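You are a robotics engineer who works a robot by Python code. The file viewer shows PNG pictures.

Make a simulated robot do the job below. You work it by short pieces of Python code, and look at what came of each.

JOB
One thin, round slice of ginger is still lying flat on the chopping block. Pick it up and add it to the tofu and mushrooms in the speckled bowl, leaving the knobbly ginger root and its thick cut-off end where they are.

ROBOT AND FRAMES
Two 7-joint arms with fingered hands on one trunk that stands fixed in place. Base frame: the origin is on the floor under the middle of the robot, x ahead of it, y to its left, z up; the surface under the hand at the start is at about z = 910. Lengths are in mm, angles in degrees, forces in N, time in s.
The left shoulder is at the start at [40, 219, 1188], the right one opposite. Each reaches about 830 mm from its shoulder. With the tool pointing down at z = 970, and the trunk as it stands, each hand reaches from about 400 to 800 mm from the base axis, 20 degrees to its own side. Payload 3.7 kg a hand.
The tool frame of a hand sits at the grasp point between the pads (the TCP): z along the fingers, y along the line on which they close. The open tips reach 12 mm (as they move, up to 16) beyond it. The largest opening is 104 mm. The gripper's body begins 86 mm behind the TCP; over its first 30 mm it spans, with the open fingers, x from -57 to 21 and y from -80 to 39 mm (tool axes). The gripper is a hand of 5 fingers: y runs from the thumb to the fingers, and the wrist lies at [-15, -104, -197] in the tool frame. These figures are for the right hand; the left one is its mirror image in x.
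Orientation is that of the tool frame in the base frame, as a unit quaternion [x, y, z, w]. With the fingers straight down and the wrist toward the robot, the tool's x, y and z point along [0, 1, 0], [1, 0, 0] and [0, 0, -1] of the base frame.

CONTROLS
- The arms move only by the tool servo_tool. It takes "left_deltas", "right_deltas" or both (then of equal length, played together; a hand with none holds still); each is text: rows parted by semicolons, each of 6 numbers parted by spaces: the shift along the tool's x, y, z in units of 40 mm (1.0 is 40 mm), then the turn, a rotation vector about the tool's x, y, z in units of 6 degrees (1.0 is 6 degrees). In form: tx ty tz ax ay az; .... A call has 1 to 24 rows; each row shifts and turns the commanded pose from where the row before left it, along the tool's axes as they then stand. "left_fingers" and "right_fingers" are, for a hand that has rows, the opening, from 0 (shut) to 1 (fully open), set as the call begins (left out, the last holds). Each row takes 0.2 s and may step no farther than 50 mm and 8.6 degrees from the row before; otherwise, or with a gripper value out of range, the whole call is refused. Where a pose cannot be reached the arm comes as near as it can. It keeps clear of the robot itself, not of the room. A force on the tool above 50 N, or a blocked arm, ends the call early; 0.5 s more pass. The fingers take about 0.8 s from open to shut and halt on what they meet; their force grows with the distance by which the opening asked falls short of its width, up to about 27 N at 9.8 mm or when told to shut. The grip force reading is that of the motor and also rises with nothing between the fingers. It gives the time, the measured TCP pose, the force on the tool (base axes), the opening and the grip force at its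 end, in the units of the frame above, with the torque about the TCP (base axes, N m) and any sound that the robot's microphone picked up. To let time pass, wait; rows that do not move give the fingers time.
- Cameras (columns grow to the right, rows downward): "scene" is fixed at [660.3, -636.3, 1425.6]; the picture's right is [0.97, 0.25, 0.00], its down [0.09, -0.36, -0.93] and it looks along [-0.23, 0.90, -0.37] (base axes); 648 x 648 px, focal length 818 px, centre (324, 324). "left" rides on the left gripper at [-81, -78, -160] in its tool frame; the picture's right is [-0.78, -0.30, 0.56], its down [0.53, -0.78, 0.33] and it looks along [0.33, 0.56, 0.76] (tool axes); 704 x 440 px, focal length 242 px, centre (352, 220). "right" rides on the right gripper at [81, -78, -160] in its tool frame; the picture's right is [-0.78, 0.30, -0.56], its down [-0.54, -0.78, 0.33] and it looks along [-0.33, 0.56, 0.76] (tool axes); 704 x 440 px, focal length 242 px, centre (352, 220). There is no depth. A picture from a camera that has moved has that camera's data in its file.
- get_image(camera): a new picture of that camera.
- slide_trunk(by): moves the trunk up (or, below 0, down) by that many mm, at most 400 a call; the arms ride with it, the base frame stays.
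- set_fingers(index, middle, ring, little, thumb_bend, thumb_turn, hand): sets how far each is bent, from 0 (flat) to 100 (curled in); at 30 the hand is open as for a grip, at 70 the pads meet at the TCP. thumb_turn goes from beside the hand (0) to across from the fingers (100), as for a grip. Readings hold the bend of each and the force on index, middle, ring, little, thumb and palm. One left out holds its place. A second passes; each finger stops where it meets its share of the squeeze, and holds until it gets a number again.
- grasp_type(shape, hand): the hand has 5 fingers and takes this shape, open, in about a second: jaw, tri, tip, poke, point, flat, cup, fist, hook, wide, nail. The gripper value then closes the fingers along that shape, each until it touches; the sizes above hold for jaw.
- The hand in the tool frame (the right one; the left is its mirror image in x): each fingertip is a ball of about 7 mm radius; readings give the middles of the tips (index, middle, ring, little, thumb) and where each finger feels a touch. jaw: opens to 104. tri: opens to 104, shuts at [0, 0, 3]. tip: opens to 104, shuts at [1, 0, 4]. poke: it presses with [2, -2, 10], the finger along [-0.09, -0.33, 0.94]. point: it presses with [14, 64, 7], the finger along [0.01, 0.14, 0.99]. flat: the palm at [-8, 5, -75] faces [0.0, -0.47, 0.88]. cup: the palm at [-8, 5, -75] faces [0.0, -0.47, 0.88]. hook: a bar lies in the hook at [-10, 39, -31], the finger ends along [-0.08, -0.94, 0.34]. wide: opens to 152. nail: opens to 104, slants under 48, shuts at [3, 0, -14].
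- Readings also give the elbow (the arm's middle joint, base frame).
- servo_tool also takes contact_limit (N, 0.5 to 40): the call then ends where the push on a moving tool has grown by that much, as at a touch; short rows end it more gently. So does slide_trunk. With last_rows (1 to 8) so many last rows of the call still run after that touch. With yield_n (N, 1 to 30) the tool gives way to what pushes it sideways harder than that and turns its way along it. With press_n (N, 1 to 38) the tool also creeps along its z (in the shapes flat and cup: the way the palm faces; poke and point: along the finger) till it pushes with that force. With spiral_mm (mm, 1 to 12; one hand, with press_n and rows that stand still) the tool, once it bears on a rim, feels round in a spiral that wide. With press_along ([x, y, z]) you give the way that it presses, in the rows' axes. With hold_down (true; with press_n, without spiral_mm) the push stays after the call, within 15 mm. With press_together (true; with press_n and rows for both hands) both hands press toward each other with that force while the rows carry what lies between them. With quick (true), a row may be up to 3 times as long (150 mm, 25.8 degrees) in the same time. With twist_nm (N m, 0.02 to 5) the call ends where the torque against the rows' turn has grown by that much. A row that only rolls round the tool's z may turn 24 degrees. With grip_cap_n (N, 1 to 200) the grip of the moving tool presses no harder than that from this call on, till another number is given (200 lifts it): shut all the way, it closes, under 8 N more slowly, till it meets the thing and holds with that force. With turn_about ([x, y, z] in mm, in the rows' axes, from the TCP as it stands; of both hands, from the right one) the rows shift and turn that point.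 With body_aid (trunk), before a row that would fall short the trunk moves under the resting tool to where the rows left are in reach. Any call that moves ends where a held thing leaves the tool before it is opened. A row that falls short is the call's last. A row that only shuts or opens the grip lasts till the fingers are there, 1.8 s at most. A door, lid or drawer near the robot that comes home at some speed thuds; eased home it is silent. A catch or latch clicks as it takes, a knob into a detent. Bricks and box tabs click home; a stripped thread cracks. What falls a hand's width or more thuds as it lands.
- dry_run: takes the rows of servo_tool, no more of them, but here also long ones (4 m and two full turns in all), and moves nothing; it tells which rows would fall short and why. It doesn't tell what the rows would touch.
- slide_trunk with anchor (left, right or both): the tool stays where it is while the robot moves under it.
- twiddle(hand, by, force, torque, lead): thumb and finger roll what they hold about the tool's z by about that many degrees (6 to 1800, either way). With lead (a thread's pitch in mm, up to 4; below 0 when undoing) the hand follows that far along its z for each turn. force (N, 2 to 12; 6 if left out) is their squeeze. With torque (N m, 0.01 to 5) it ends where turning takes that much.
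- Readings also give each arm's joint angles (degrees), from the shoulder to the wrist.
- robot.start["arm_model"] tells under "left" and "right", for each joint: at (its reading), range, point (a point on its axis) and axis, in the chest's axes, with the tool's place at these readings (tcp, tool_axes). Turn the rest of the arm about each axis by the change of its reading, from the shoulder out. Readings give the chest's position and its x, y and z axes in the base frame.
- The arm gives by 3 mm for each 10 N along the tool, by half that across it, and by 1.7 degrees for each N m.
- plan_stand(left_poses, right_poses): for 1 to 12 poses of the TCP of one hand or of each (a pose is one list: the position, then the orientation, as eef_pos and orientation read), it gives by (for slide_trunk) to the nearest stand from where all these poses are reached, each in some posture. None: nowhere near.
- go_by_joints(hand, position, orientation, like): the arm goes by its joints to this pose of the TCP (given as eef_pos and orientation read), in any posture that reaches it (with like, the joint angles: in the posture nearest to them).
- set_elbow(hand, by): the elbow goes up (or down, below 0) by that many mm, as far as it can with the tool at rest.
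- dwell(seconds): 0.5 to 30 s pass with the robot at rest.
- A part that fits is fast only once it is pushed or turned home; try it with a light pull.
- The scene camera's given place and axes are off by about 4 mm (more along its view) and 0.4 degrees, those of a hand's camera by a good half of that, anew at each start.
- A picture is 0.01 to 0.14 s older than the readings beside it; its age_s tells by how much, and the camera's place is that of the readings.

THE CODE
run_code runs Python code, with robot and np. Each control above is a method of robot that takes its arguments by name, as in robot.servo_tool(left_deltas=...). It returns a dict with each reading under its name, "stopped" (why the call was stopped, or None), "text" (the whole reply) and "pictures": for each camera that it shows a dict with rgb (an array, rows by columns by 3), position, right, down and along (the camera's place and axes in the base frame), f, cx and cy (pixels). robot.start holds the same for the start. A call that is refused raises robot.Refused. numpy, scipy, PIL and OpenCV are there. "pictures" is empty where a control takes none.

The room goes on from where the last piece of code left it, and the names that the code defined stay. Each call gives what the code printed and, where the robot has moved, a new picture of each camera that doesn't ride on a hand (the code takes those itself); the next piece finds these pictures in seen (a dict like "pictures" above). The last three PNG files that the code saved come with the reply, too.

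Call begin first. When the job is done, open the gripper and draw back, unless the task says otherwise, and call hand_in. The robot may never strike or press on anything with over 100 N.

Request:
begin()

```text
The code runs in /workdir/runs/start0.
clock: 0.0
left_eef_pos: [499.5, 234.2, 1228.3]
left_orientation: [0.707, 0.707, -0.001, 0.0]
left_contact_force: [0.7, 1.0, 0.5]
left_torque: [-0.01, -0.02, 0.04]
left_opening: 103.3
left_finger_force: 0.0
left_shape: jaw
left_bend: [30.0, 30.0, 30.0, 30.0, 30.0, 97.0]
left_finger forces: [0.0, 0.0, 0.0, 0.1, 0.0, 0.0]
left_fingertips: [[-5.6, 58.5, 3.4], [10.0, 59.3, 4.7], [28.1, 59.8, -0.3], [42.7, 56.9, -19.0], [0.5, -58.5, 2.2]]
left_joint angles: [101.5, 46.7, -58.5, 99.0, 74.4, -104.3, 45.6]
left_elbow: [260.5, 438.4, 1243.5]
right_eef_pos: [340.6, -120.7, 1319.9]
right_orientation: [0.708, 0.707, 0.0, -0.001]
right_contact_force: [0.4, 0.5, 0.6]
right_torque: [0.01, 0.01, -0.03]
right_opening: 103.5
right_finger_force: 0.1
right_shape: jaw
right_bend: [30.0, 30.0, 30.0, 30.0, 30.0, 97.0]
right_finger forces: [0.0, 0.1, 0.0, 0.0, 0.0, 0.1]
right_fingertips: [[6.3, 57.3, 2.8], [-10.4, 59.2, 3.9], [-27.5, 59.6, 0.6], [-42.8, 56.3, -19.3], [-0.4, -59.5, 2.6]]
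right_joint angles: [142.9, 38.7, -81.6, 108.1, -72.0, 103.1, -107.4]
right_elbow: [192.8, -404.5, 1399.5]
trunk travel left (down, up): [-425.0, 46.0]
chest position: [2.6, 0.3, 1186.9]
chest axes: [[1.0, -0.0002, -0.0018], [0.0002, 1.0, -0.0004], [0.0018, 0.0004, 1.0]]
at 0 s; pictures: scene
```

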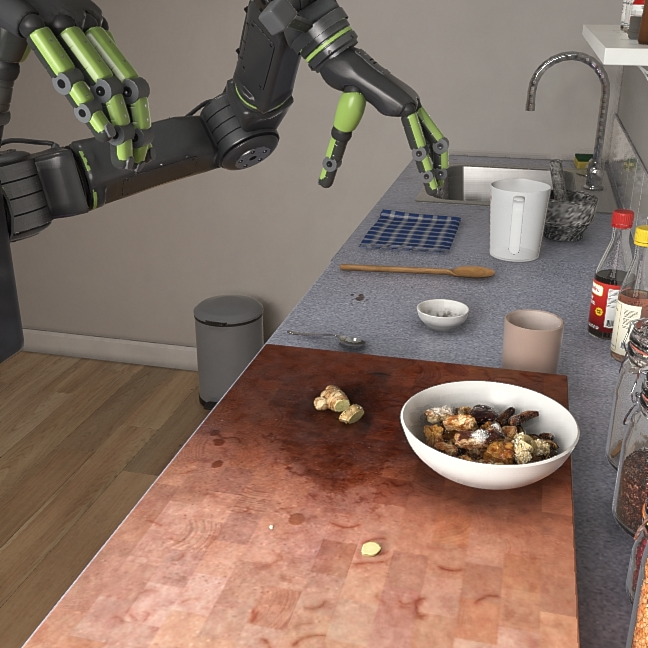

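```python
from PIL import Image
import cv2
print({k:(v if k not in ('pictures',) else None) for k,v in robot.start.items() if k!='text'})
p=robot.start['pictures']['scene']
print({k:v for k,v in p.items() if k!='rgb'})
for c in ['left','right']:
    r=robot.get_image(camera=c)
    q=r['pictures'][c]
    print({k:v for k,v in q.items() if k!='rgb'})
    Image.fromarray(q['rgb']).save(c+'.png')
Image.fromarray(p['rgb']).crop((250,360,600,620)).resize((1400,1040),Image.LANCZOS).save('crop.png')
```

```text
{'stopped': None, 'clock': 0.0, 'left_eef_pos': [499.5, 234.2, 1228.3], 'left_orientation': [0.707, 0.707, -0.001, 0.0], 'left_contact_force': [0.7, 1.0, 0.5], 'left_torque': [-0.01, -0.02, 0.04], 'left_opening': 103.3, 'left_finger_force': 0.0, 'left_shape': 'jaw', 'left_bend': [30.0, 30.0, 30.0, 30.0, 30.0, 97.0], 'left_finger forces': [0.0, 0.0, 0.0, 0.1, 0.0, 0.0], 'left_fingertips': [[-5.6, 58.5, 3.4], [10.0, 59.3, 4.7], [28.1, 59.8, -0.3], [42.7, 56.9, -19.0], [0.5, -58.5, 2.2]], 'left_joint angles': [101.5, 46.7, -58.5, 99.0, 74.4, -104.3, 45.6], 'left_elbow': [260.5, 438.4, 1243.5], 'right_eef_pos': [340.6, -120.7, 1319.9], 'right_orientation': [0.708, 0.707, 0.0, -0.001], 'right_contact_force': [0.4, 0.5, 0.6], 'right_torque': [0.01, 0.01, -0.03], 'right_opening': 103.5, 'right_finger_force': 0.1, 'right_shape': 'jaw', 'right_bend': [30.0, 30.0, 30.0, 30.0, 30.0, 97.0], 'right_finger forces': [0.0, 0.1, 0.0, 0.0, 0.0, 0.1], 'right_fingertips': [[6.3, 57.3, 2.8], [-10.4, 59.2, 3.9], [-27.5, 59.6, 0.6], [-42.8, 56.3, -19.3], [-0.4, -59.5, 2.6]], 'right_joint angles': [142.9, 38.7, -81.6, 108.1, -72.0, 103.1, -107.4], 'right_elbow': [192.8, -404.5, 1399.5], 'trunk travel left (down, up)': [-425.0, 46.0], 'chest position': [2.6, 0.3, 1186.9], 'chest axes': [[1.0, -0.0002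, -0.0018], [0.0002, 1.0, -0.0004], [0.0018, 0.0004, 1.0]], 'pictures': None, 'arm_model': {'left': {'at': [101.47, 46.67, -58.52, 98.99, 74.42, -104.31, 45.61], 'range': [[-66.0, 170.0], [-23.0, 147.0], [-147.0, 147.0], [2.0, 144.0], [-164.0, 164.0], [-115.0, 115.0], [-172.0, 172.0]], 'point': [[37.8, 150.1, 0.7], [37.8, 218.6, 0.8], [101.8, 287.9, 13.9], [261.1, 437.7, 57.2], [312.7, 385.4, 118.8], [390.7, 247.6, 239.5], [423.9, 247.6, 195.7]], 'axis': [[0.0, -1.0, -0.0004], [-0.2007, -0.0004, 0.9796], [-0.6722, -0.7274, -0.138], [0.5433, -0.358, -0.7594], [-0.3918, 0.6919, -0.6065], [-0.5693, -0.7001, -0.431], [-0.6036, 0.0, 0.7973]], 'slides': [False, False, False, False, False, False, False], 'tcp': [495.6, 232.6, 42.5], 'tool_axes': [[-0.0006, 1.0, -0.0004], [1.0, 0.0006, 0.0022], [0.0022, -0.0004, -1.0]]}, 'right': {'at': [142.95, 38.68, -81.62, 108.12, -72.05, 103.13, -107.42], 'range': [[-66.0, 170.0], [-23.0, 147.0], [-147.0, 147.0], [2.0, 144.0], [-164.0, 164.0], [-115.0, 115.0], [-172.0, 172.0]], 'point': [[37.8, -151.1, 0.6], [37.8, -219.6, 0.6], [82.5, -279.1, 59.9], [191.8, -402.5, 210.0], [211.3, -322.6, 259.2], [230.6, -137.8, 330.7], [263.7, -137.7, 286.8]], 'axis': [[0.0, -1.0, -0.0004], [0.7992, 0.0003, -0.6011], [0.4693, -0.6252, 0.6236], [-0.8454, -0.114, 0.5218], [0.0965, 0.9283, 0.3592], [-0.7604, 0.3016, -0.5752], [0.6036, 0.0011, -0.7973]], 'slides': [False, False, False, False, False, False, False], 'tcp': [335.5, -122.5, 133.7], 'tool_axes': [[0.0012, 1.0, 0.0023], [1.0, -0.0012, 0.0022], [0.0022, 0.0023, -1.0]]}}}
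{'position': array([ 660.3, -636.3, 1425.6]), 'right': array([0.968 , 0.2508, 0.    ]), 'down': array([ 0.0939, -0.3625, -0.9273]), 'along': array([-0.2326,  0.8976, -0.3744]), 'f': 817.9, 'cx': 324.0, 'cy': 324.0, 'age_s': 0.124}
{'position': array([ 420.7,  153.1, 1387.1]), 'right': array([-0.2953, -0.7767, -0.5562]), 'down': array([-0.778 ,  0.5334, -0.3319]), 'along': array([ 0.5545,  0.3349, -0.7619]), 'f': 242.1, 'cx': 352.0, 'cy': 220.0, 'age_s': 0.057}
{'position': array([ 262.8,  -40.3, 1478.4]), 'right': array([ 0.2962, -0.7769,  0.5555]), 'down': array([-0.7787, -0.5333, -0.3307]), 'along': array([ 0.5532, -0.3346, -0.7629]), 'f': 242.1, 'cx': 352.0, 'cy': 220.0, 'age_s': 0.034}
at 0 s; pictures: left.png, right.png, crop.png
```

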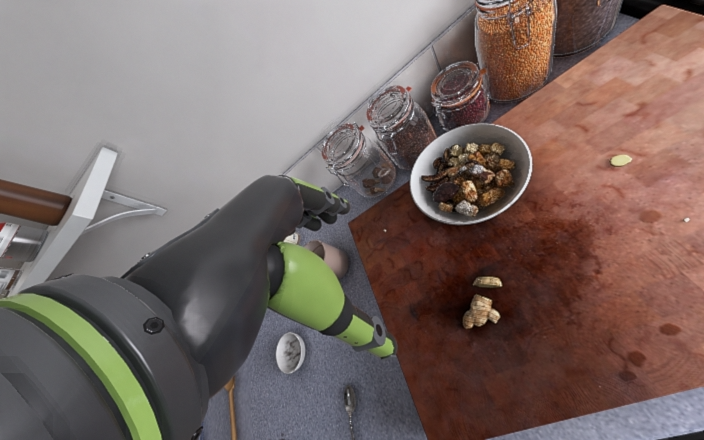

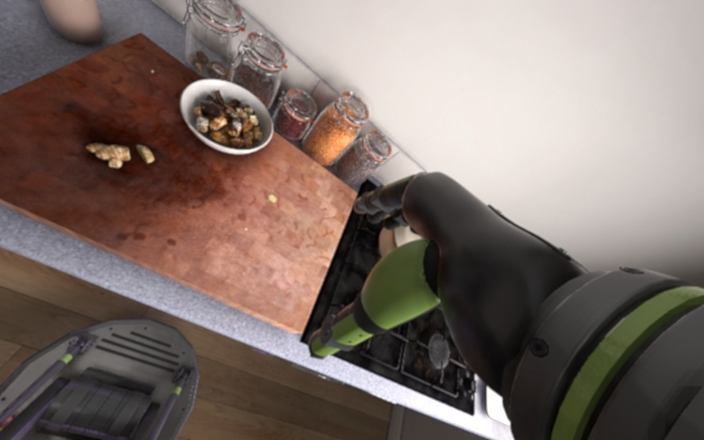

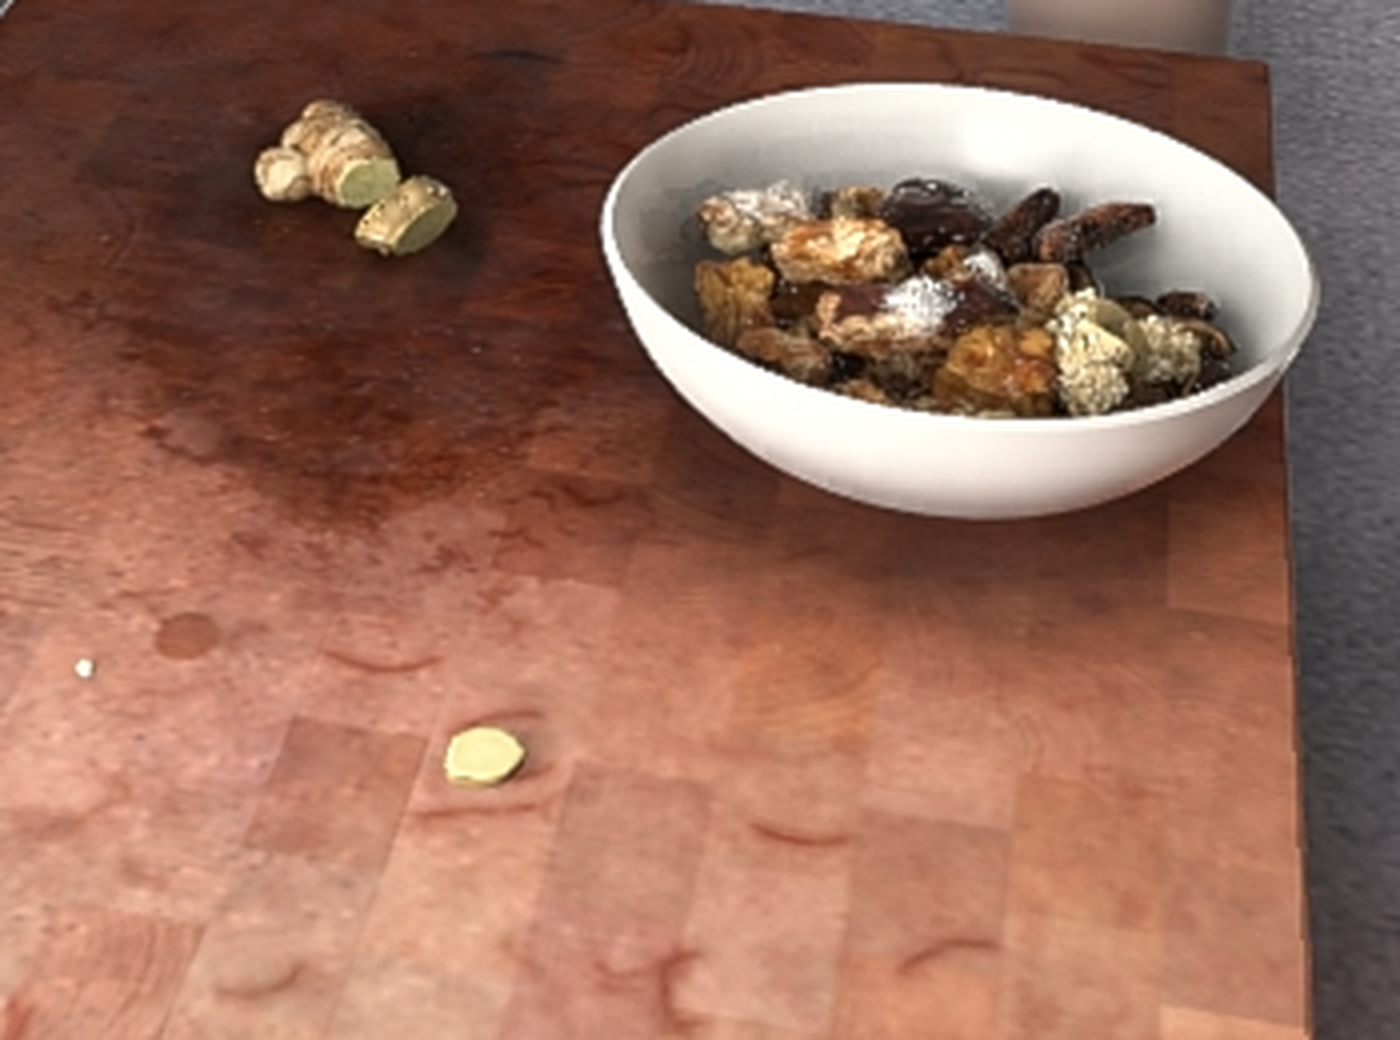

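```python
from scipy.spatial.transform import Rotation as Rot
P0={'scene':robot.start['pictures']['scene']}
for c in ['left','right']:
    P0[c]=robot.get_image(camera=c)['pictures'][c]
def ray(p,u,v):
    d=np.array(p['along'])+np.array(p['right'])*(u-p['cx'])/p['f']+np.array(p['down'])*(v-p['cy'])/p['f']
    return np.array(p['position'],float),d/np.linalg.norm(d)
def tri(rs):
    A=np.zeros((3,3));b=np.zeros(3)
    for o,d in rs:
        M=np.eye(3)-np.outer(d,d);A+=M;b+=M@o
    x=np.linalg.solve(A,b)
    return x,[round(float(np.linalg.norm(np.cross(x-o,d))),1) for o,d in rs]
def onz(p,u,v,z):
    o,d=ray(p,u,v);return o+d*(z-o[2])/d[2]
def proj(p,x):
    d=np.array(x)-p['position'];z=d@p['along']
    return np.array([p['cx']+p['f']*(d@p['right'])/z,p['cy']+p['f']*(d@p['down'])/z])
print('slice',tri([ray(P0['scene'],371.3,548.8),ray(P0['left'],621,160),ray(P0['right'],272,198.5)]))
print('crumb',tri([ray(P0['scene'],271.3,526.8),ray(P0['left'],686.5,219.5),ray(P0['right'],246,229)]))
print('end',tri([ray(P0['scene'],351.5,414),ray(P0['left'],487,282),ray(P0['right'],145.5,153.5)]))
print('bowl',tri([ray(P0['scene'],490,424),ray(P0['left'],471,174),ray(P0['right'],227,117)]))
print('corner',tri([ray(P0['scene'],567,375),ray(P0['left'],348,223),ray(P0['right'],141,33)]))
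```

```text
slice (array([552.32344172, -56.38256915, 975.55383755]), [0.7, 1.3, 1.8])
crumb (array([458.83147072, -46.727934  , 975.01116124]), [1.0, 1.9, 1.1])
end (array([485.55591879, 165.55561411, 984.15892059]), [1.0, 1.8, 1.3])
bowl (array([ 633.31123437,  103.0063018 , 1023.41927223]), [7.4, 6.7, 5.3])
corner (array([721.11304613, 345.78364304, 975.23688979]), [3.7, 1.1, 3.1])
at 0 s; pictures: none, as the robot has not moved
```

```python
last=dict(robot.start)
def upd(r):
    global last
    for k,v in r.items():
        last[k]=v
    return r
def pose(h):
    return np.array(last[h+'_eef_pos'],float),Rot.from_quat(last[h+'_orientation'])
def Rdown(yaw=0):
    return Rot.from_euler('z',yaw,degrees=True)*Rot.from_matrix(np.array([[0,1,0],[1,0,0],[0,0,-1]]).T)
def rows_to(h,pos,R=None,step=30,astep=6,start=None,n=None):
    p0,R0=pose(h) if start is None else start
    pos=np.array(pos,float)
    if R is None:R=R0
    rv=(R0.inv()*R).as_rotvec()
    if n is None:
        n=int(max(1,np.ceil(np.linalg.norm(pos-p0)/step),np.ceil(np.degrees(np.linalg.norm(rv))/astep)))
    rows=[];Rc=R0
    for i in range(n):
        d=Rc.inv().apply((pos-p0)/n)/40
        rows.append(list(d)+list(np.degrees(rv/n)/6))
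        Rc=Rc*Rot.from_rotvec(rv/n)
    return rows
def fmt(rows): return '; '.join(' '.join('%.4f'%x for x in r) for r in rows)
def show(r,h):
    print('stopped',r.get('stopped'),{k[len(h)+1:]:v for k,v in r.items() if k.startswith(h+'_')})
def move(h,pos,R=None,step=30,astep=6,quiet=False,**kw):
    rows=rows_to(h,pos,R,step,astep)
    for i in range(0,len(rows),24):
        r=upd(robot.servo_tool(**{h+'_deltas':fmt(rows[i:i+24])},**kw))
        if r['stopped']:break
    if not quiet: show(r,h)
    return r
def snap(c,name=None,scale=2,box=None):
    q=robot.get_image(camera=c)['pictures'][c]
    im=Image.fromarray(q['rgb'])
    if box: im=im.crop(box)
    im=im.resize((int(im.width*scale),int(im.height*scale)),Image.LANCZOS)
    im.save((name or c)+'.png')
    return q
for h in ['left','right']:
  for yaw in [0,-20,20]:
    rows=rows_to(h,[552,-56,985],Rdown(yaw),step=40)
    print(h,yaw,robot.dry_run(**{h+'_deltas':fmt(rows)})['text'])
```

```text
left 0 every row is in reach
left fingertips at the last pose, as now bent (base frame): [[610.0, -63.0, 982.0], [611.0, -46.0, 981.0], [612.0, -29.0, 985.0], [609.0, -14.0, 1004.0], [493.0, -57.0, 983.0]]
left -20 every row is in reach
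left fingertips at the last pose, as now bent (base frame): [[604.0, -82.0, 982.0], [611.0, -67.0, 982.0], [618.0, -51.0, 986.0], [620.0, -36.0, 1005.0], [496.0, -37.0, 983.0]]
left 20 every row is in reach
left fingertips at the last pose, as now bent (base frame): [[608.0, -43.0, 982.0], [603.0, -26.0, 981.0], [598.0, -10.0, 985.0], [590.0, 3.0, 1004.0], [496.0, -77.0, 983.0]]
right 0 every row is in reach
right fingertips at the last pose, as now bent (base frame): [[608.0, -51.0, 983.0], [609.0, -68.0, 982.0], [609.0, -85.0, 986.0], [607.0, -100.0, 1005.0], [491.0, -57.0, 984.0]]
right -20 every row is in reach
right fingertips at the last pose, as now bent (base frame): [[607.0, -71.0, 983.0], [602.0, -87.0, 982.0], [597.0, -103.0, 986.0], [590.0, -117.0, 1005.0], [495.0, -37.0, 984.0]]
right 20 every row is in reach
right fingertips at the last pose, as now bent (base frame): [[603.0, -31.0, 983.0], [610.0, -47.0, 982.0], [616.0, -63.0, 986.0], [619.0, -78.0, 1005.0], [495.0, -77.0, 984.0]]
at 0 s; pictures: scene
```

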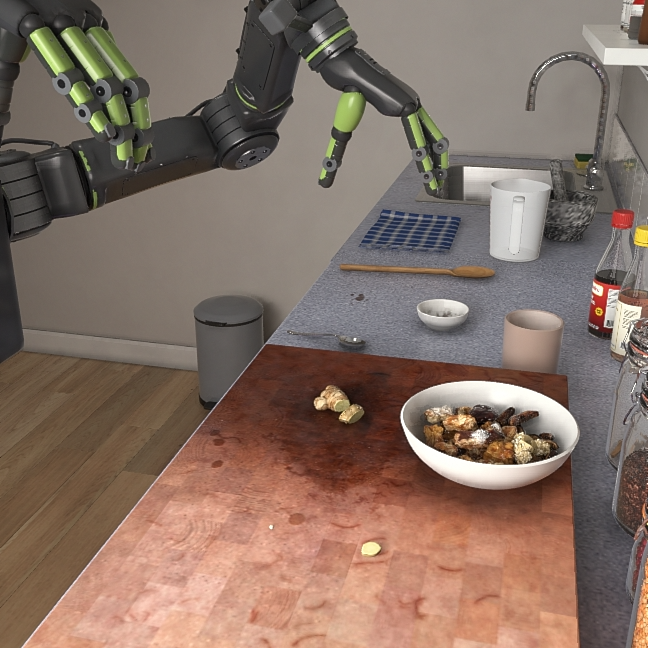

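```python
print(robot.dry_run(right_deltas=fmt(rows_to('right',[360,-300,1300],Rdown(0))))['text'])
r=move('right',[360,-300,1300],Rdown(0))
r=upd(robot.grasp_type(shape='nail',hand='left'));show(r,'left')
r=move('left',[552,-56,1120],Rdown(0),left_fingers=0.33)
P1=snap('left')
```

```text
every row is in reach
right fingertips at the last pose, as now bent (base frame): [[416.0, -295.0, 1298.0], [417.0, -312.0, 1297.0], [417.0, -329.0, 1301.0], [415.0, -344.0, 1320.0], [299.0, -301.0, 1299.0]]
stopped None {'eef_pos': [357.5, -301.4, 1300.9], 'orientation': [0.708, 0.707, 0.0, -0.001], 'contact_force': [0.4, 0.4, -0.3], 'torque': [0.02, 0.01, -0.02], 'opening': 103.5, 'finger_force': 0.2, 'shape': 'jaw', 'bend': [30.0, 30.0, 30.0, 30.0, 30.0, 97.0], 'finger forces': [0.1, 0.0, 0.0, 0.0, 0.0, 0.0], 'fingertips': [[6.3, 57.3, 2.8], [-10.4, 59.2, 3.9], [-27.5, 59.6, 0.6], [-42.8, 56.3, -19.3], [-0.4, -59.5, 2.6]], 'joint angles': [138.3, 65.5, -80.5, 108.5, -78.8, 107.1, -134.8], 'elbow': [137.1, -501.6, 1302.0]}
stopped None {'eef_pos': [500.3, 232.8, 1227.5], 'orientation': [0.707, 0.707, -0.001, 0.0], 'contact_force': [-0.1, 0.0, 0.0], 'torque': [-0.02, 0.0, 0.03], 'opening': 103.1, 'finger_force': 0.1, 'shape': 'nail', 'bend': [31.0, 90.0, 92.0, 92.0, 30.0, 97.0], 'finger forces': [0.1, 0.0, 0.0, 0.0, 0.0, 0.0], 'fingertips': [[-0.9, 58.0, 3.4], [8.9, -3.6, -42.2], [24.9, -7.6, -50.0], [36.5, -9.0, -55.2], [0.5, -58.5, 2.2]], 'joint angles': [101.6, 46.6, -58.5, 98.7, 74.4, -104.4, 45.5], 'elbow': [263.7, 436.5, 1243.5]}
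stopped None {'eef_pos': [550.6, -56.0, 1120.6], 'orientation': [0.707, 0.707, -0.001, 0.0], 'contact_force': [0.1, 0.8, -0.6], 'torque': [-0.03, 0.02, 0.0], 'opening': 33.3, 'finger_force': 0.0, 'shape': 'nail', 'bend': [68.0, 93.0, 95.0, 96.0, 49.0, 100.0], 'finger forces': [0.1, 0.0, 0.1, 0.0, 0.0, 0.1], 'fingertips': [[-2.5, 24.4, -13.0], [9.9, -3.8, -46.7], [25.9, -7.5, -55.8], [36.1, -8.2, -62.3], [-1.2, -25.0, -15.0]], 'joint angles': [96.2, 4.6, -73.0, 78.5, 57.0, -96.0, 67.5], 'elbow': [352.9, 224.4, 1229.9]}
at 7 s; pictures: scene, left.png
```

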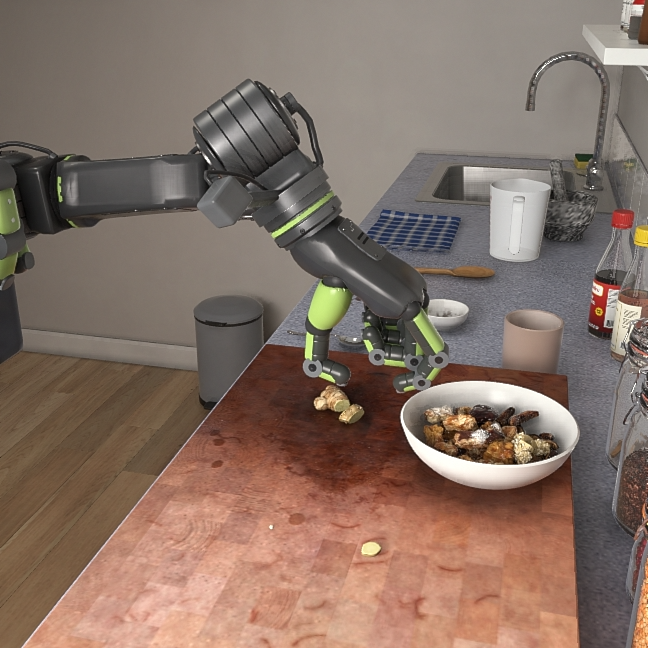

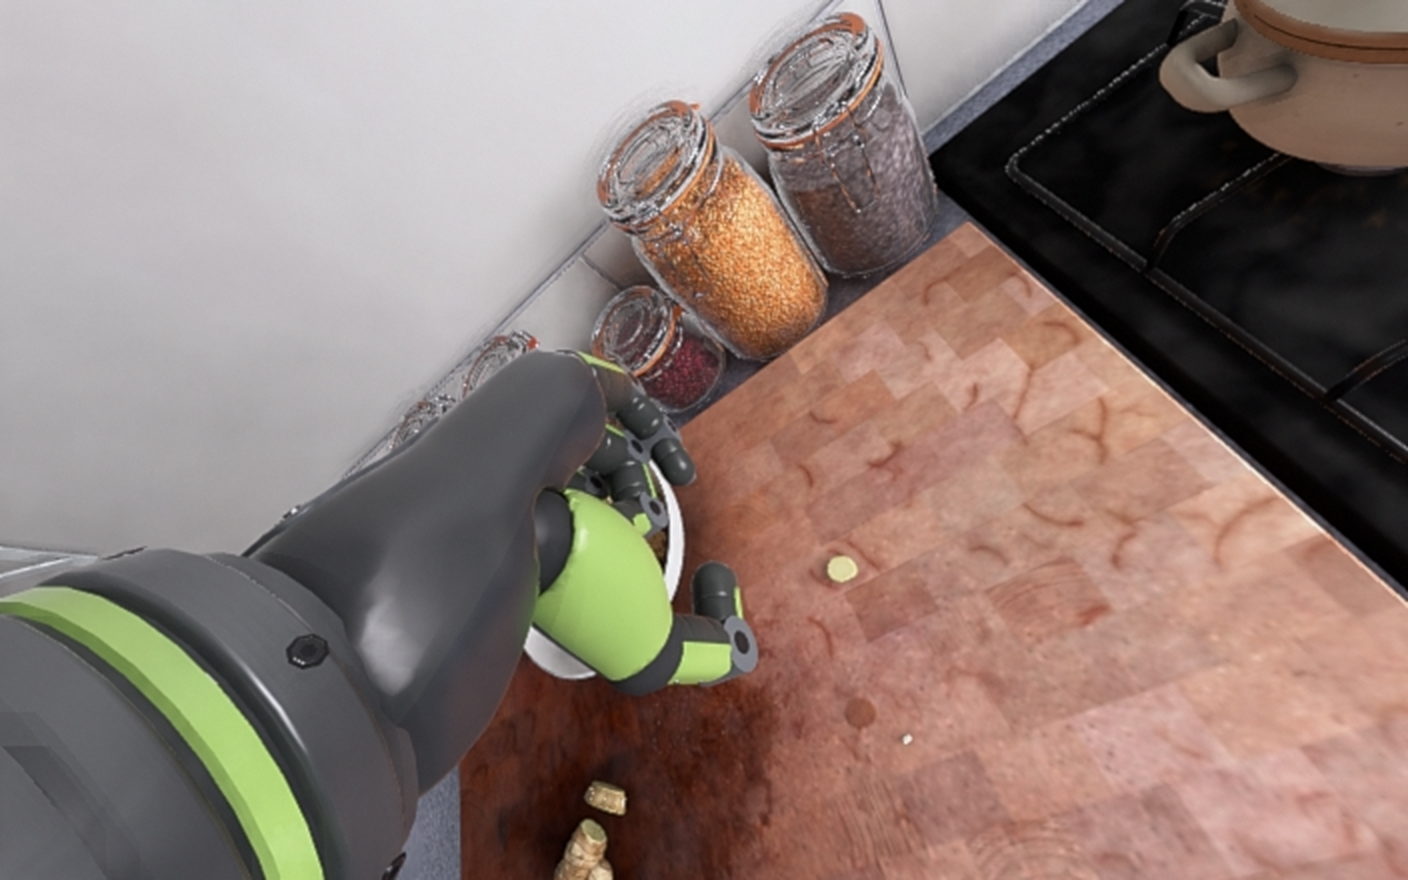

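```python
def blob(p,guess,rad=25):
    im=p['rgb'].astype(float)
    u,v=proj(p,guess);u=int(u);v=int(v)
    s=6
    c=cv2.resize(im[v-rad:v+rad,u-rad:u+rad],None,fx=s,fy=s,interpolation=cv2.INTER_CUBIC)
    f=c[...,1]/(c[...,0]+1)
    bg=np.median(f)
    m=((f>(bg+0.99)/2)&(c[...,1]>130)).astype(np.uint8)
    n,lab,st,cen=cv2.connectedComponentsWithStats(m)
    k=min([i for i in range(1,n) if st[i,4]>200],key=lambda i:np.linalg.norm(cen[i]-rad*s))
    cnt=max(cv2.findContours((lab==k).astype(np.uint8),cv2.RETR_EXTERNAL,cv2.CHAIN_APPROX_NONE)[0],key=len)[:,0,:]
    off=np.array([u-rad,v-rad])
    return (cen[k]+0.5)/s+off,(cnt+0.5)/s+off
S1=seen['scene']
r=move('left',[552,-56,1010],Rdown(0))
P2=snap('left',scale=4,box=(250,170,500,370))
g=[552,-56,975.5]
rs=[]
for p in [P0['scene'],P0['left'],P0['right'],P1,P2]:
    c,cnt=blob(p,g)
    W=np.array([onz(p,*x,975.5) for x in cnt])
    print(c.round(1),onz(p,*c,975.5).round(1),(W.max(0)-W.min(0)).round(1),cv2.fitEllipse(W[:,:2].astype(np.float32)))
    rs.append(ray(p,*c))
print(tri(rs),tri([rs[1],rs[3],rs[4]]))
S2=snap('scene',scale=4,box=(260,420,480,600))
```

```text
stopped None {'eef_pos': [552.6, -56.4, 1011.1], 'orientation': [0.706, 0.708, 0.003, 0.0], 'contact_force': [0.3, 0.1, -0.5], 'torque': [0.01, 0.01, -0.01], 'opening': 33.3, 'finger_force': 0.1, 'shape': 'nail', 'bend': [68.0, 93.0, 95.0, 96.0, 49.0, 100.0], 'finger forces': [0.0, 0.1, 0.0, 0.1, 0.0, 0.1], 'fingertips': [[-2.5, 24.4, -13.0], [9.9, -3.8, -46.7], [25.9, -7.5, -55.8], [36.1, -8.2, -62.3], [-1.2, -25.0, -15.0]], 'joint angles': [86.1, 6.8, -80.7, 83.7, 49.0, -88.5, 74.0], 'elbow': [358.2, 235.8, 1170.1]}
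[370.7 548.8] [551.9 -55.3 975.5] [16.3 19.2  0. ] ((551.876220703125, -55.1715202331543), (15.787626266479492, 19.58512306213379), 160.22003173828125)
[621.1 160.2] [553.4 -56.2 975.5] [16.  18.2  0. ] ((553.4884643554688, -56.08660125732422), (15.5774564743042, 18.76008415222168), 160.78343200683594)
[272.3 198.3] [551.2 -57.4 975.5] [15.4 17.7  0. ] ((551.27490234375, -57.421173095703125), (14.778017044067383, 18.40179443359375), 155.27389526367188)
[421.  284.5] [552.  -58.9 975.5] [16.2 18.7  0. ] ((552.106689453125, -58.73906326293945), (15.400217056274414, 19.25130271911621), 157.08868408203125)
[380.6 271.2] [550.9 -58.6 975.5] [16.1 18.4  0. ] ((551.0335693359375, -58.44956970214844), (15.277910232543945, 19.218917846679688), 154.66702270507812)
(array([552.13792488, -57.42949912, 975.08802244]), [1.6, 1.7, 0.6, 1.3, 1.3]) (array([553.09757951, -57.63673062, 972.35646205]), [1.2, 0.5, 1.0])
at 8 s; pictures: scene, left.png, scene.png
```

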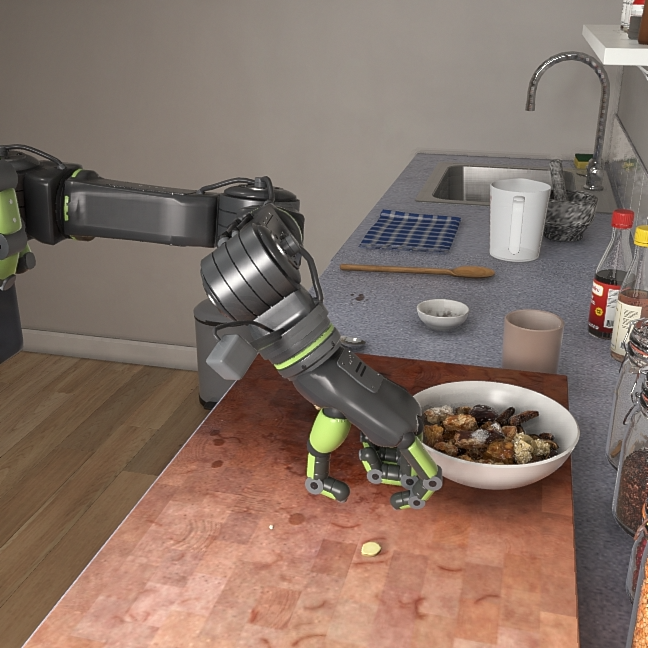

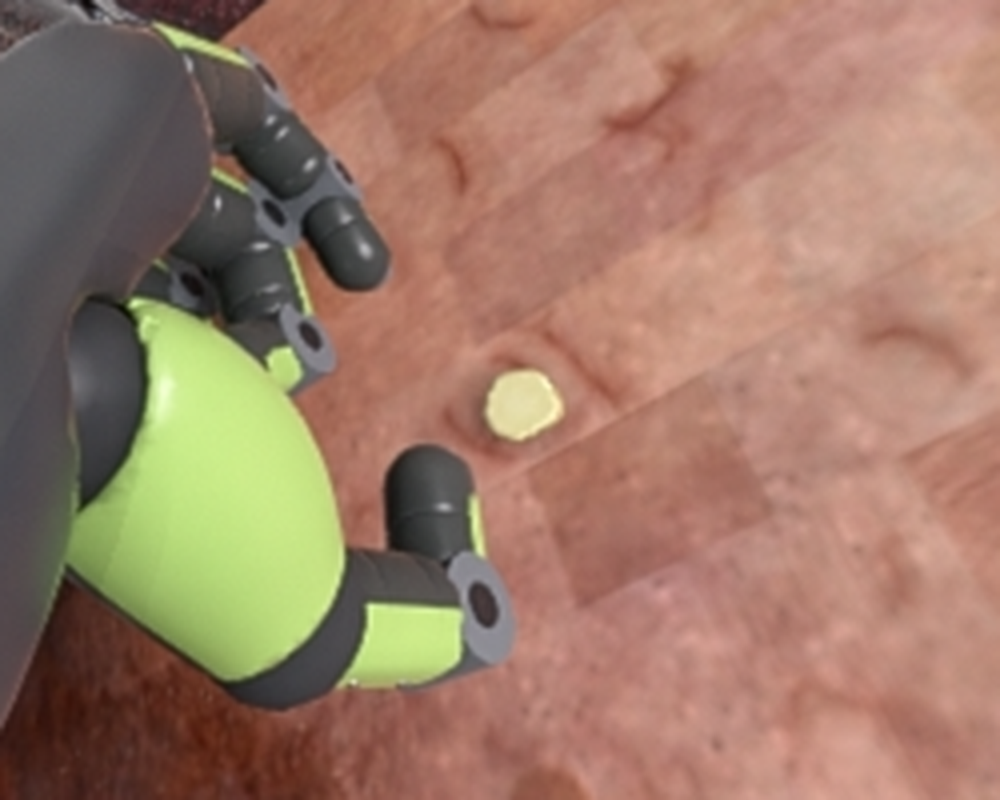

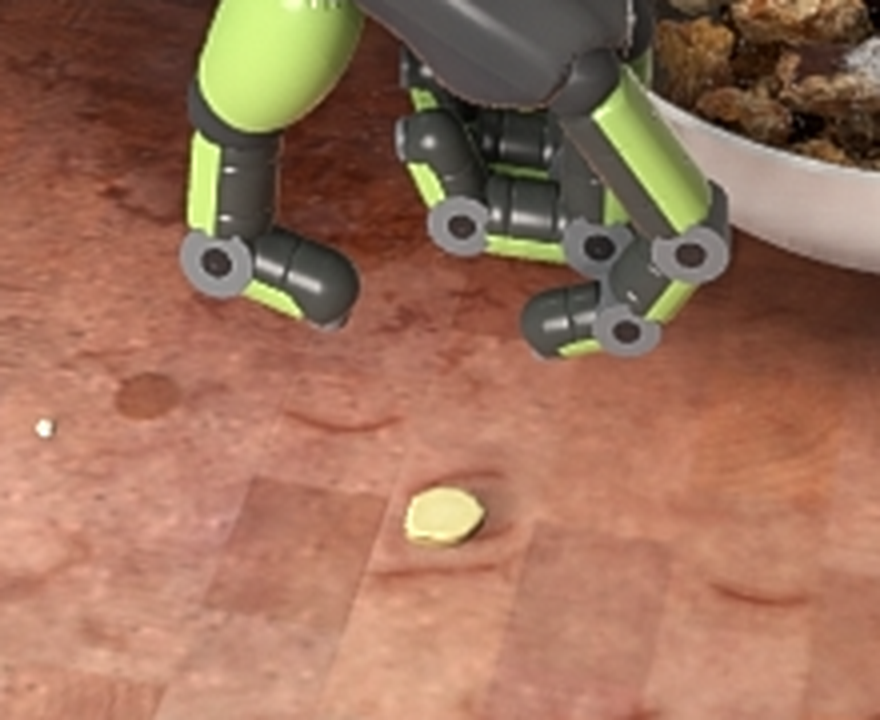

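```python
def tips(h='left'):
    p,R=pose(h)
    return p+R.apply(np.array(last[h+'_fingertips']))
def overlay(p,pts,center,rad,scale,name,rads=None):
    u,v=proj(p,center);u=int(u);v=int(v)
    im=np.array(Image.fromarray(p['rgb']).crop((u-rad,v-rad,u+rad,v+rad)).resize((2*rad*scale,)*2,Image.LANCZOS))
    for i,x in enumerate(pts):
        q=(proj(p,x)-[u-rad,v-rad])*scale
        cv2.drawMarker(im,tuple(int(round(a)) for a in q),(0,255,255),cv2.MARKER_CROSS,10,1)
        if rads is not None and rads[i]:
            rr=rads[i]*p['f']/((np.array(x)-p['position'])@p['along'])*scale
            cv2.circle(im,tuple(int(round(a)) for a in q),int(rr),(0,255,255),1)
    Image.fromarray(im).save(name+'.png');return im
def rect(p,c,z,half=20,s=12):
    xs=np.arange(-half,half,1/s)
    X,Y=np.meshgrid(c[0]+xs,c[1]-xs)
    d=np.stack([X,Y,np.full_like(X,z)],-1)-p['position']
    zz=d@p['along']
    U=p['cx']+p['f']*(d@p['right'])/zz-0.5;V=p['cy']+p['f']*(d@p['down'])/zz-0.5
    return cv2.remap(p['rgb'],U.astype(np.float32),V.astype(np.float32),cv2.INTER_CUBIC)
r=move('left',[552.5,-56,990],Rdown(-22),step=10,left_fingers=0.28)
P3=robot.get_image(camera='left')['pictures']['left']
S3=robot.get_image(camera='scene')['pictures']['scene']
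T=tips();print(T[[0,4]].round(1))
overlay(P3,[T[0],T[4]],(T[0]+T[4])/2,60,8,'left',[7,7])
overlay(S3,[T[0],T[4]],(T[0]+T[4])/2,70,7,'scene',[7,7])
Image.fromarray(np.hstack([rect(p,[552,-57],975.5) for p in [S3,P2,P3]])).save('rect.png')
c,cnt=blob(P3,g);print(onz(P3,*c,975.5),onz(P3,*c,973))
```

```text
stopped None {'eef_pos': [552.9, -55.7, 988.9], 'orientation': [0.829, 0.559, -0.001, 0.0], 'contact_force': [-0.1, 0.5, 0.6], 'torque': [-0.01, -0.06, 0.01], 'opening': 29.0, 'finger_force': 0.2, 'shape': 'nail', 'bend': [70.0, 93.0, 95.0, 96.0, 50.0, 100.0], 'finger forces': [0.1, 0.0, 0.1, 0.0, 0.1, 0.0], 'fingertips': [[-1.6, 21.1, -14.1], [9.9, -3.8, -46.7], [25.9, -7.5, -55.8], [36.7, -7.8, -61.3], [-1.7, -21.7, -15.2]], 'joint angles': [82.5, 12.9, -79.7, 86.3, 53.4, -74.0, 52.3], 'elbow': [349.2, 269.3, 1153.3]}
[[ 571.9  -65.1 1003. ]
 [ 532.2  -49.1 1004.1]]
[549.654533   -59.42563023 975.5       ] [551.12063897 -58.83496015 973.        ]
at 9 s; pictures: scene, left.png, scene.png, rect.png
```

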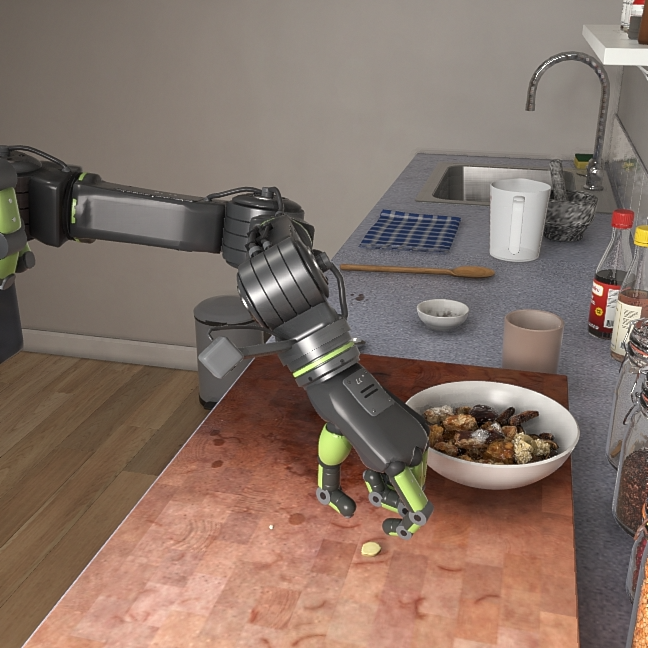

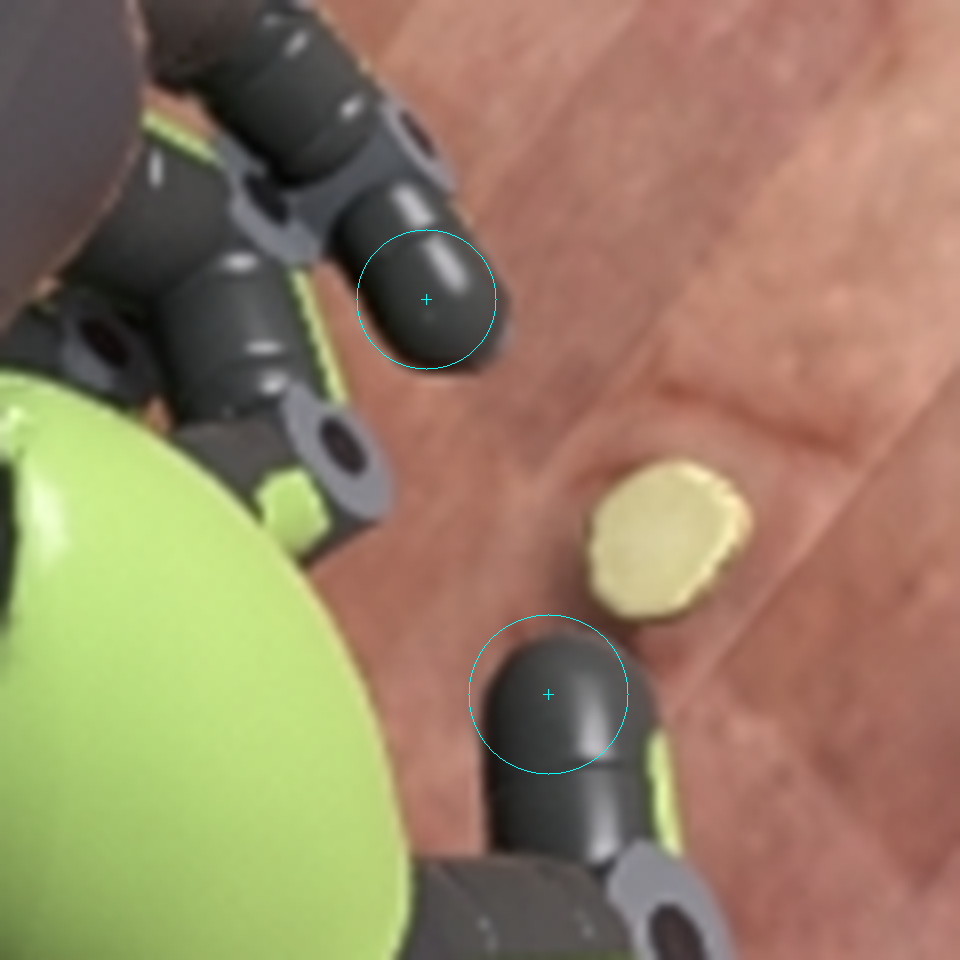

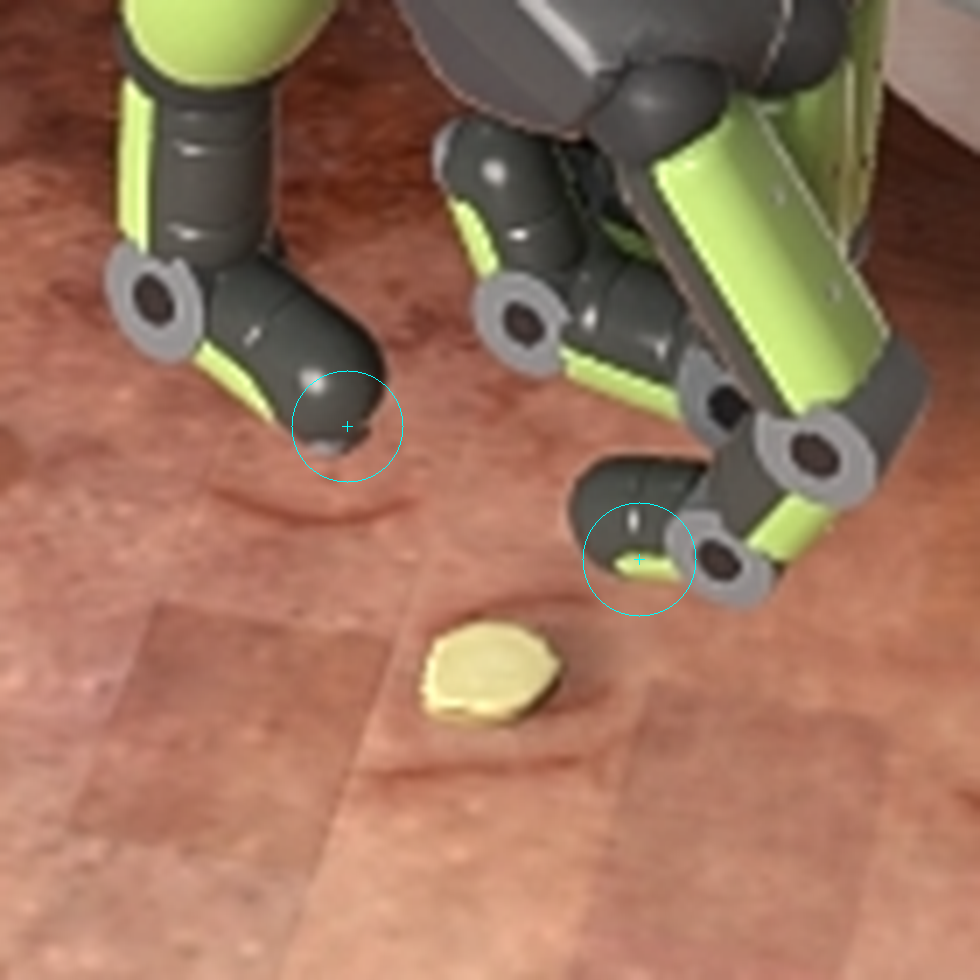

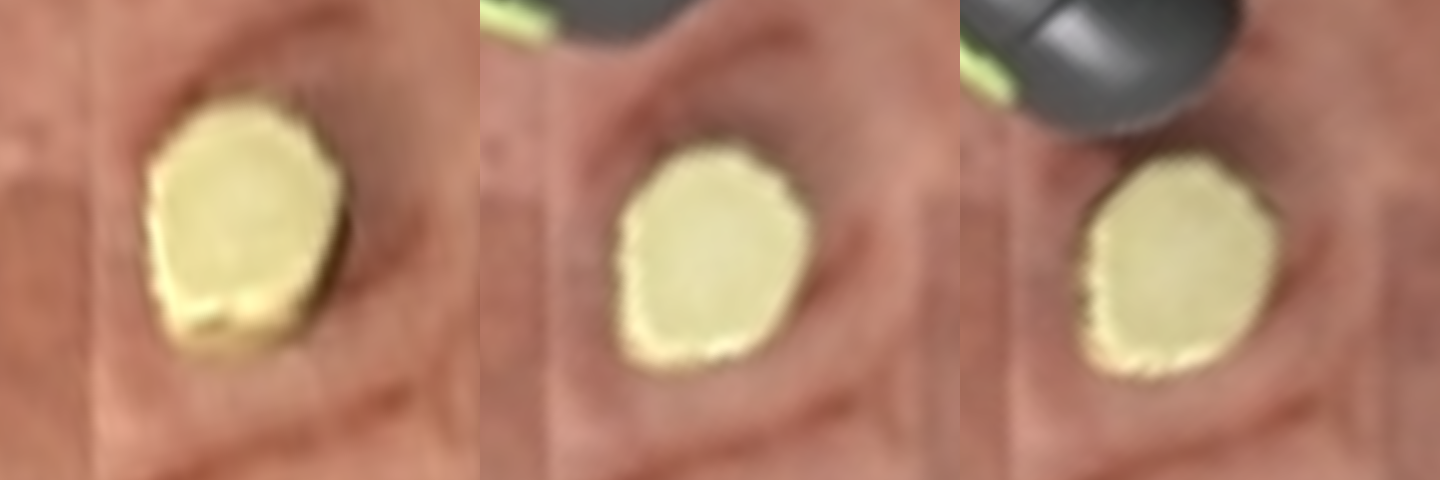

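```python
cs,_=blob(S3,g);c3,_=blob(P3,g);c2,_=blob(P2,g);c1,_=blob(P1,g)
dS=np.array([-1.7,-5.8]);dL=np.array([1.8,1.8])
print(tri([ray(S3,*(cs-dS+[0,-0.7])),ray(P3,*(c3-dL)),ray(P2,*(c2-dL))]))
for z in [970,972,974]:
    print(z,onz(S3,*(cs-dS+[0,-0.7]),z).round(1),onz(P3,*(c3-dL),z).round(1),onz(P2,*(c2-dL),z).round(1),onz(P3,*(c3),z).round(1))
```

```text
(array([554.02295958, -57.74870961, 972.66612351]), [0.3, 0.9, 1.2])
970 [553.4 -54.8 970. ] [555.4 -58.1 970. ] [555.5 -55.4 970. ] [552.9 -58.1 970. ]
972 [553.9 -57.4 972. ] [554.2 -58.5 972. ] [554.6 -56.2 972. ] [551.7 -58.6 972. ]
974 [554.3 -59.9 974. ] [553. -59. 974.] [553.8 -57.  974. ] [550.5 -59.1 974. ]
at 9 s; pictures: none, as the robot has not moved
```

```python
r=move('left',[554.4,-56.2,970],Rdown(-22),step=5,contact_limit=3)
P4=robot.get_image(camera='left')['pictures']['left']
S4=robot.get_image(camera='scene')['pictures']['scene']
T=tips();print(T[[0,4]].round(1),(T[0]+T[4])/2)
overlay(P4,[T[0],T[4]],(T[0]+T[4])/2,60,8,'left',[7,7])
overlay(S4,[T[0],T[4]],(T[0]+T[4])/2,70,7,'scene',[7,7])
c4,cnt=blob(P4,g);print(onz(P4,*(c4-dL),972.5),onz(P4,*c4,972.5))
```

```text
stopped None {'eef_pos': [554.1, -55.4, 969.6], 'orientation': [0.829, 0.559, -0.002, -0.001], 'contact_force': [-0.3, 0.4, -0.1], 'torque': [-0.04, 0.01, 0.0], 'opening': 29.0, 'finger_force': 0.0, 'shape': 'nail', 'bend': [70.0, 93.0, 95.0, 96.0, 50.0, 100.0], 'finger forces': [0.0, 0.1, 0.0, 0.0, 0.0, 0.0], 'fingertips': [[-1.6, 21.1, -14.1], [9.9, -3.8, -46.7], [25.9, -7.5, -55.8], [36.7, -7.8, -61.3], [-1.7, -21.7, -15.2]], 'joint angles': [80.6, 12.8, -80.6, 85.6, 51.7, -72.4, 52.4], 'elbow': [349.1, 268.5, 1140.1]}
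[[573.1 -64.8 983.6]
 [533.4 -48.8 984.9]] [553.26833661 -56.80875089 984.25464967]
[556.82229644 -58.51550438 972.5       ] [554.44629743 -58.60336116 972.5       ]
at 11 s; pictures: scene, left.png, scene.png
```

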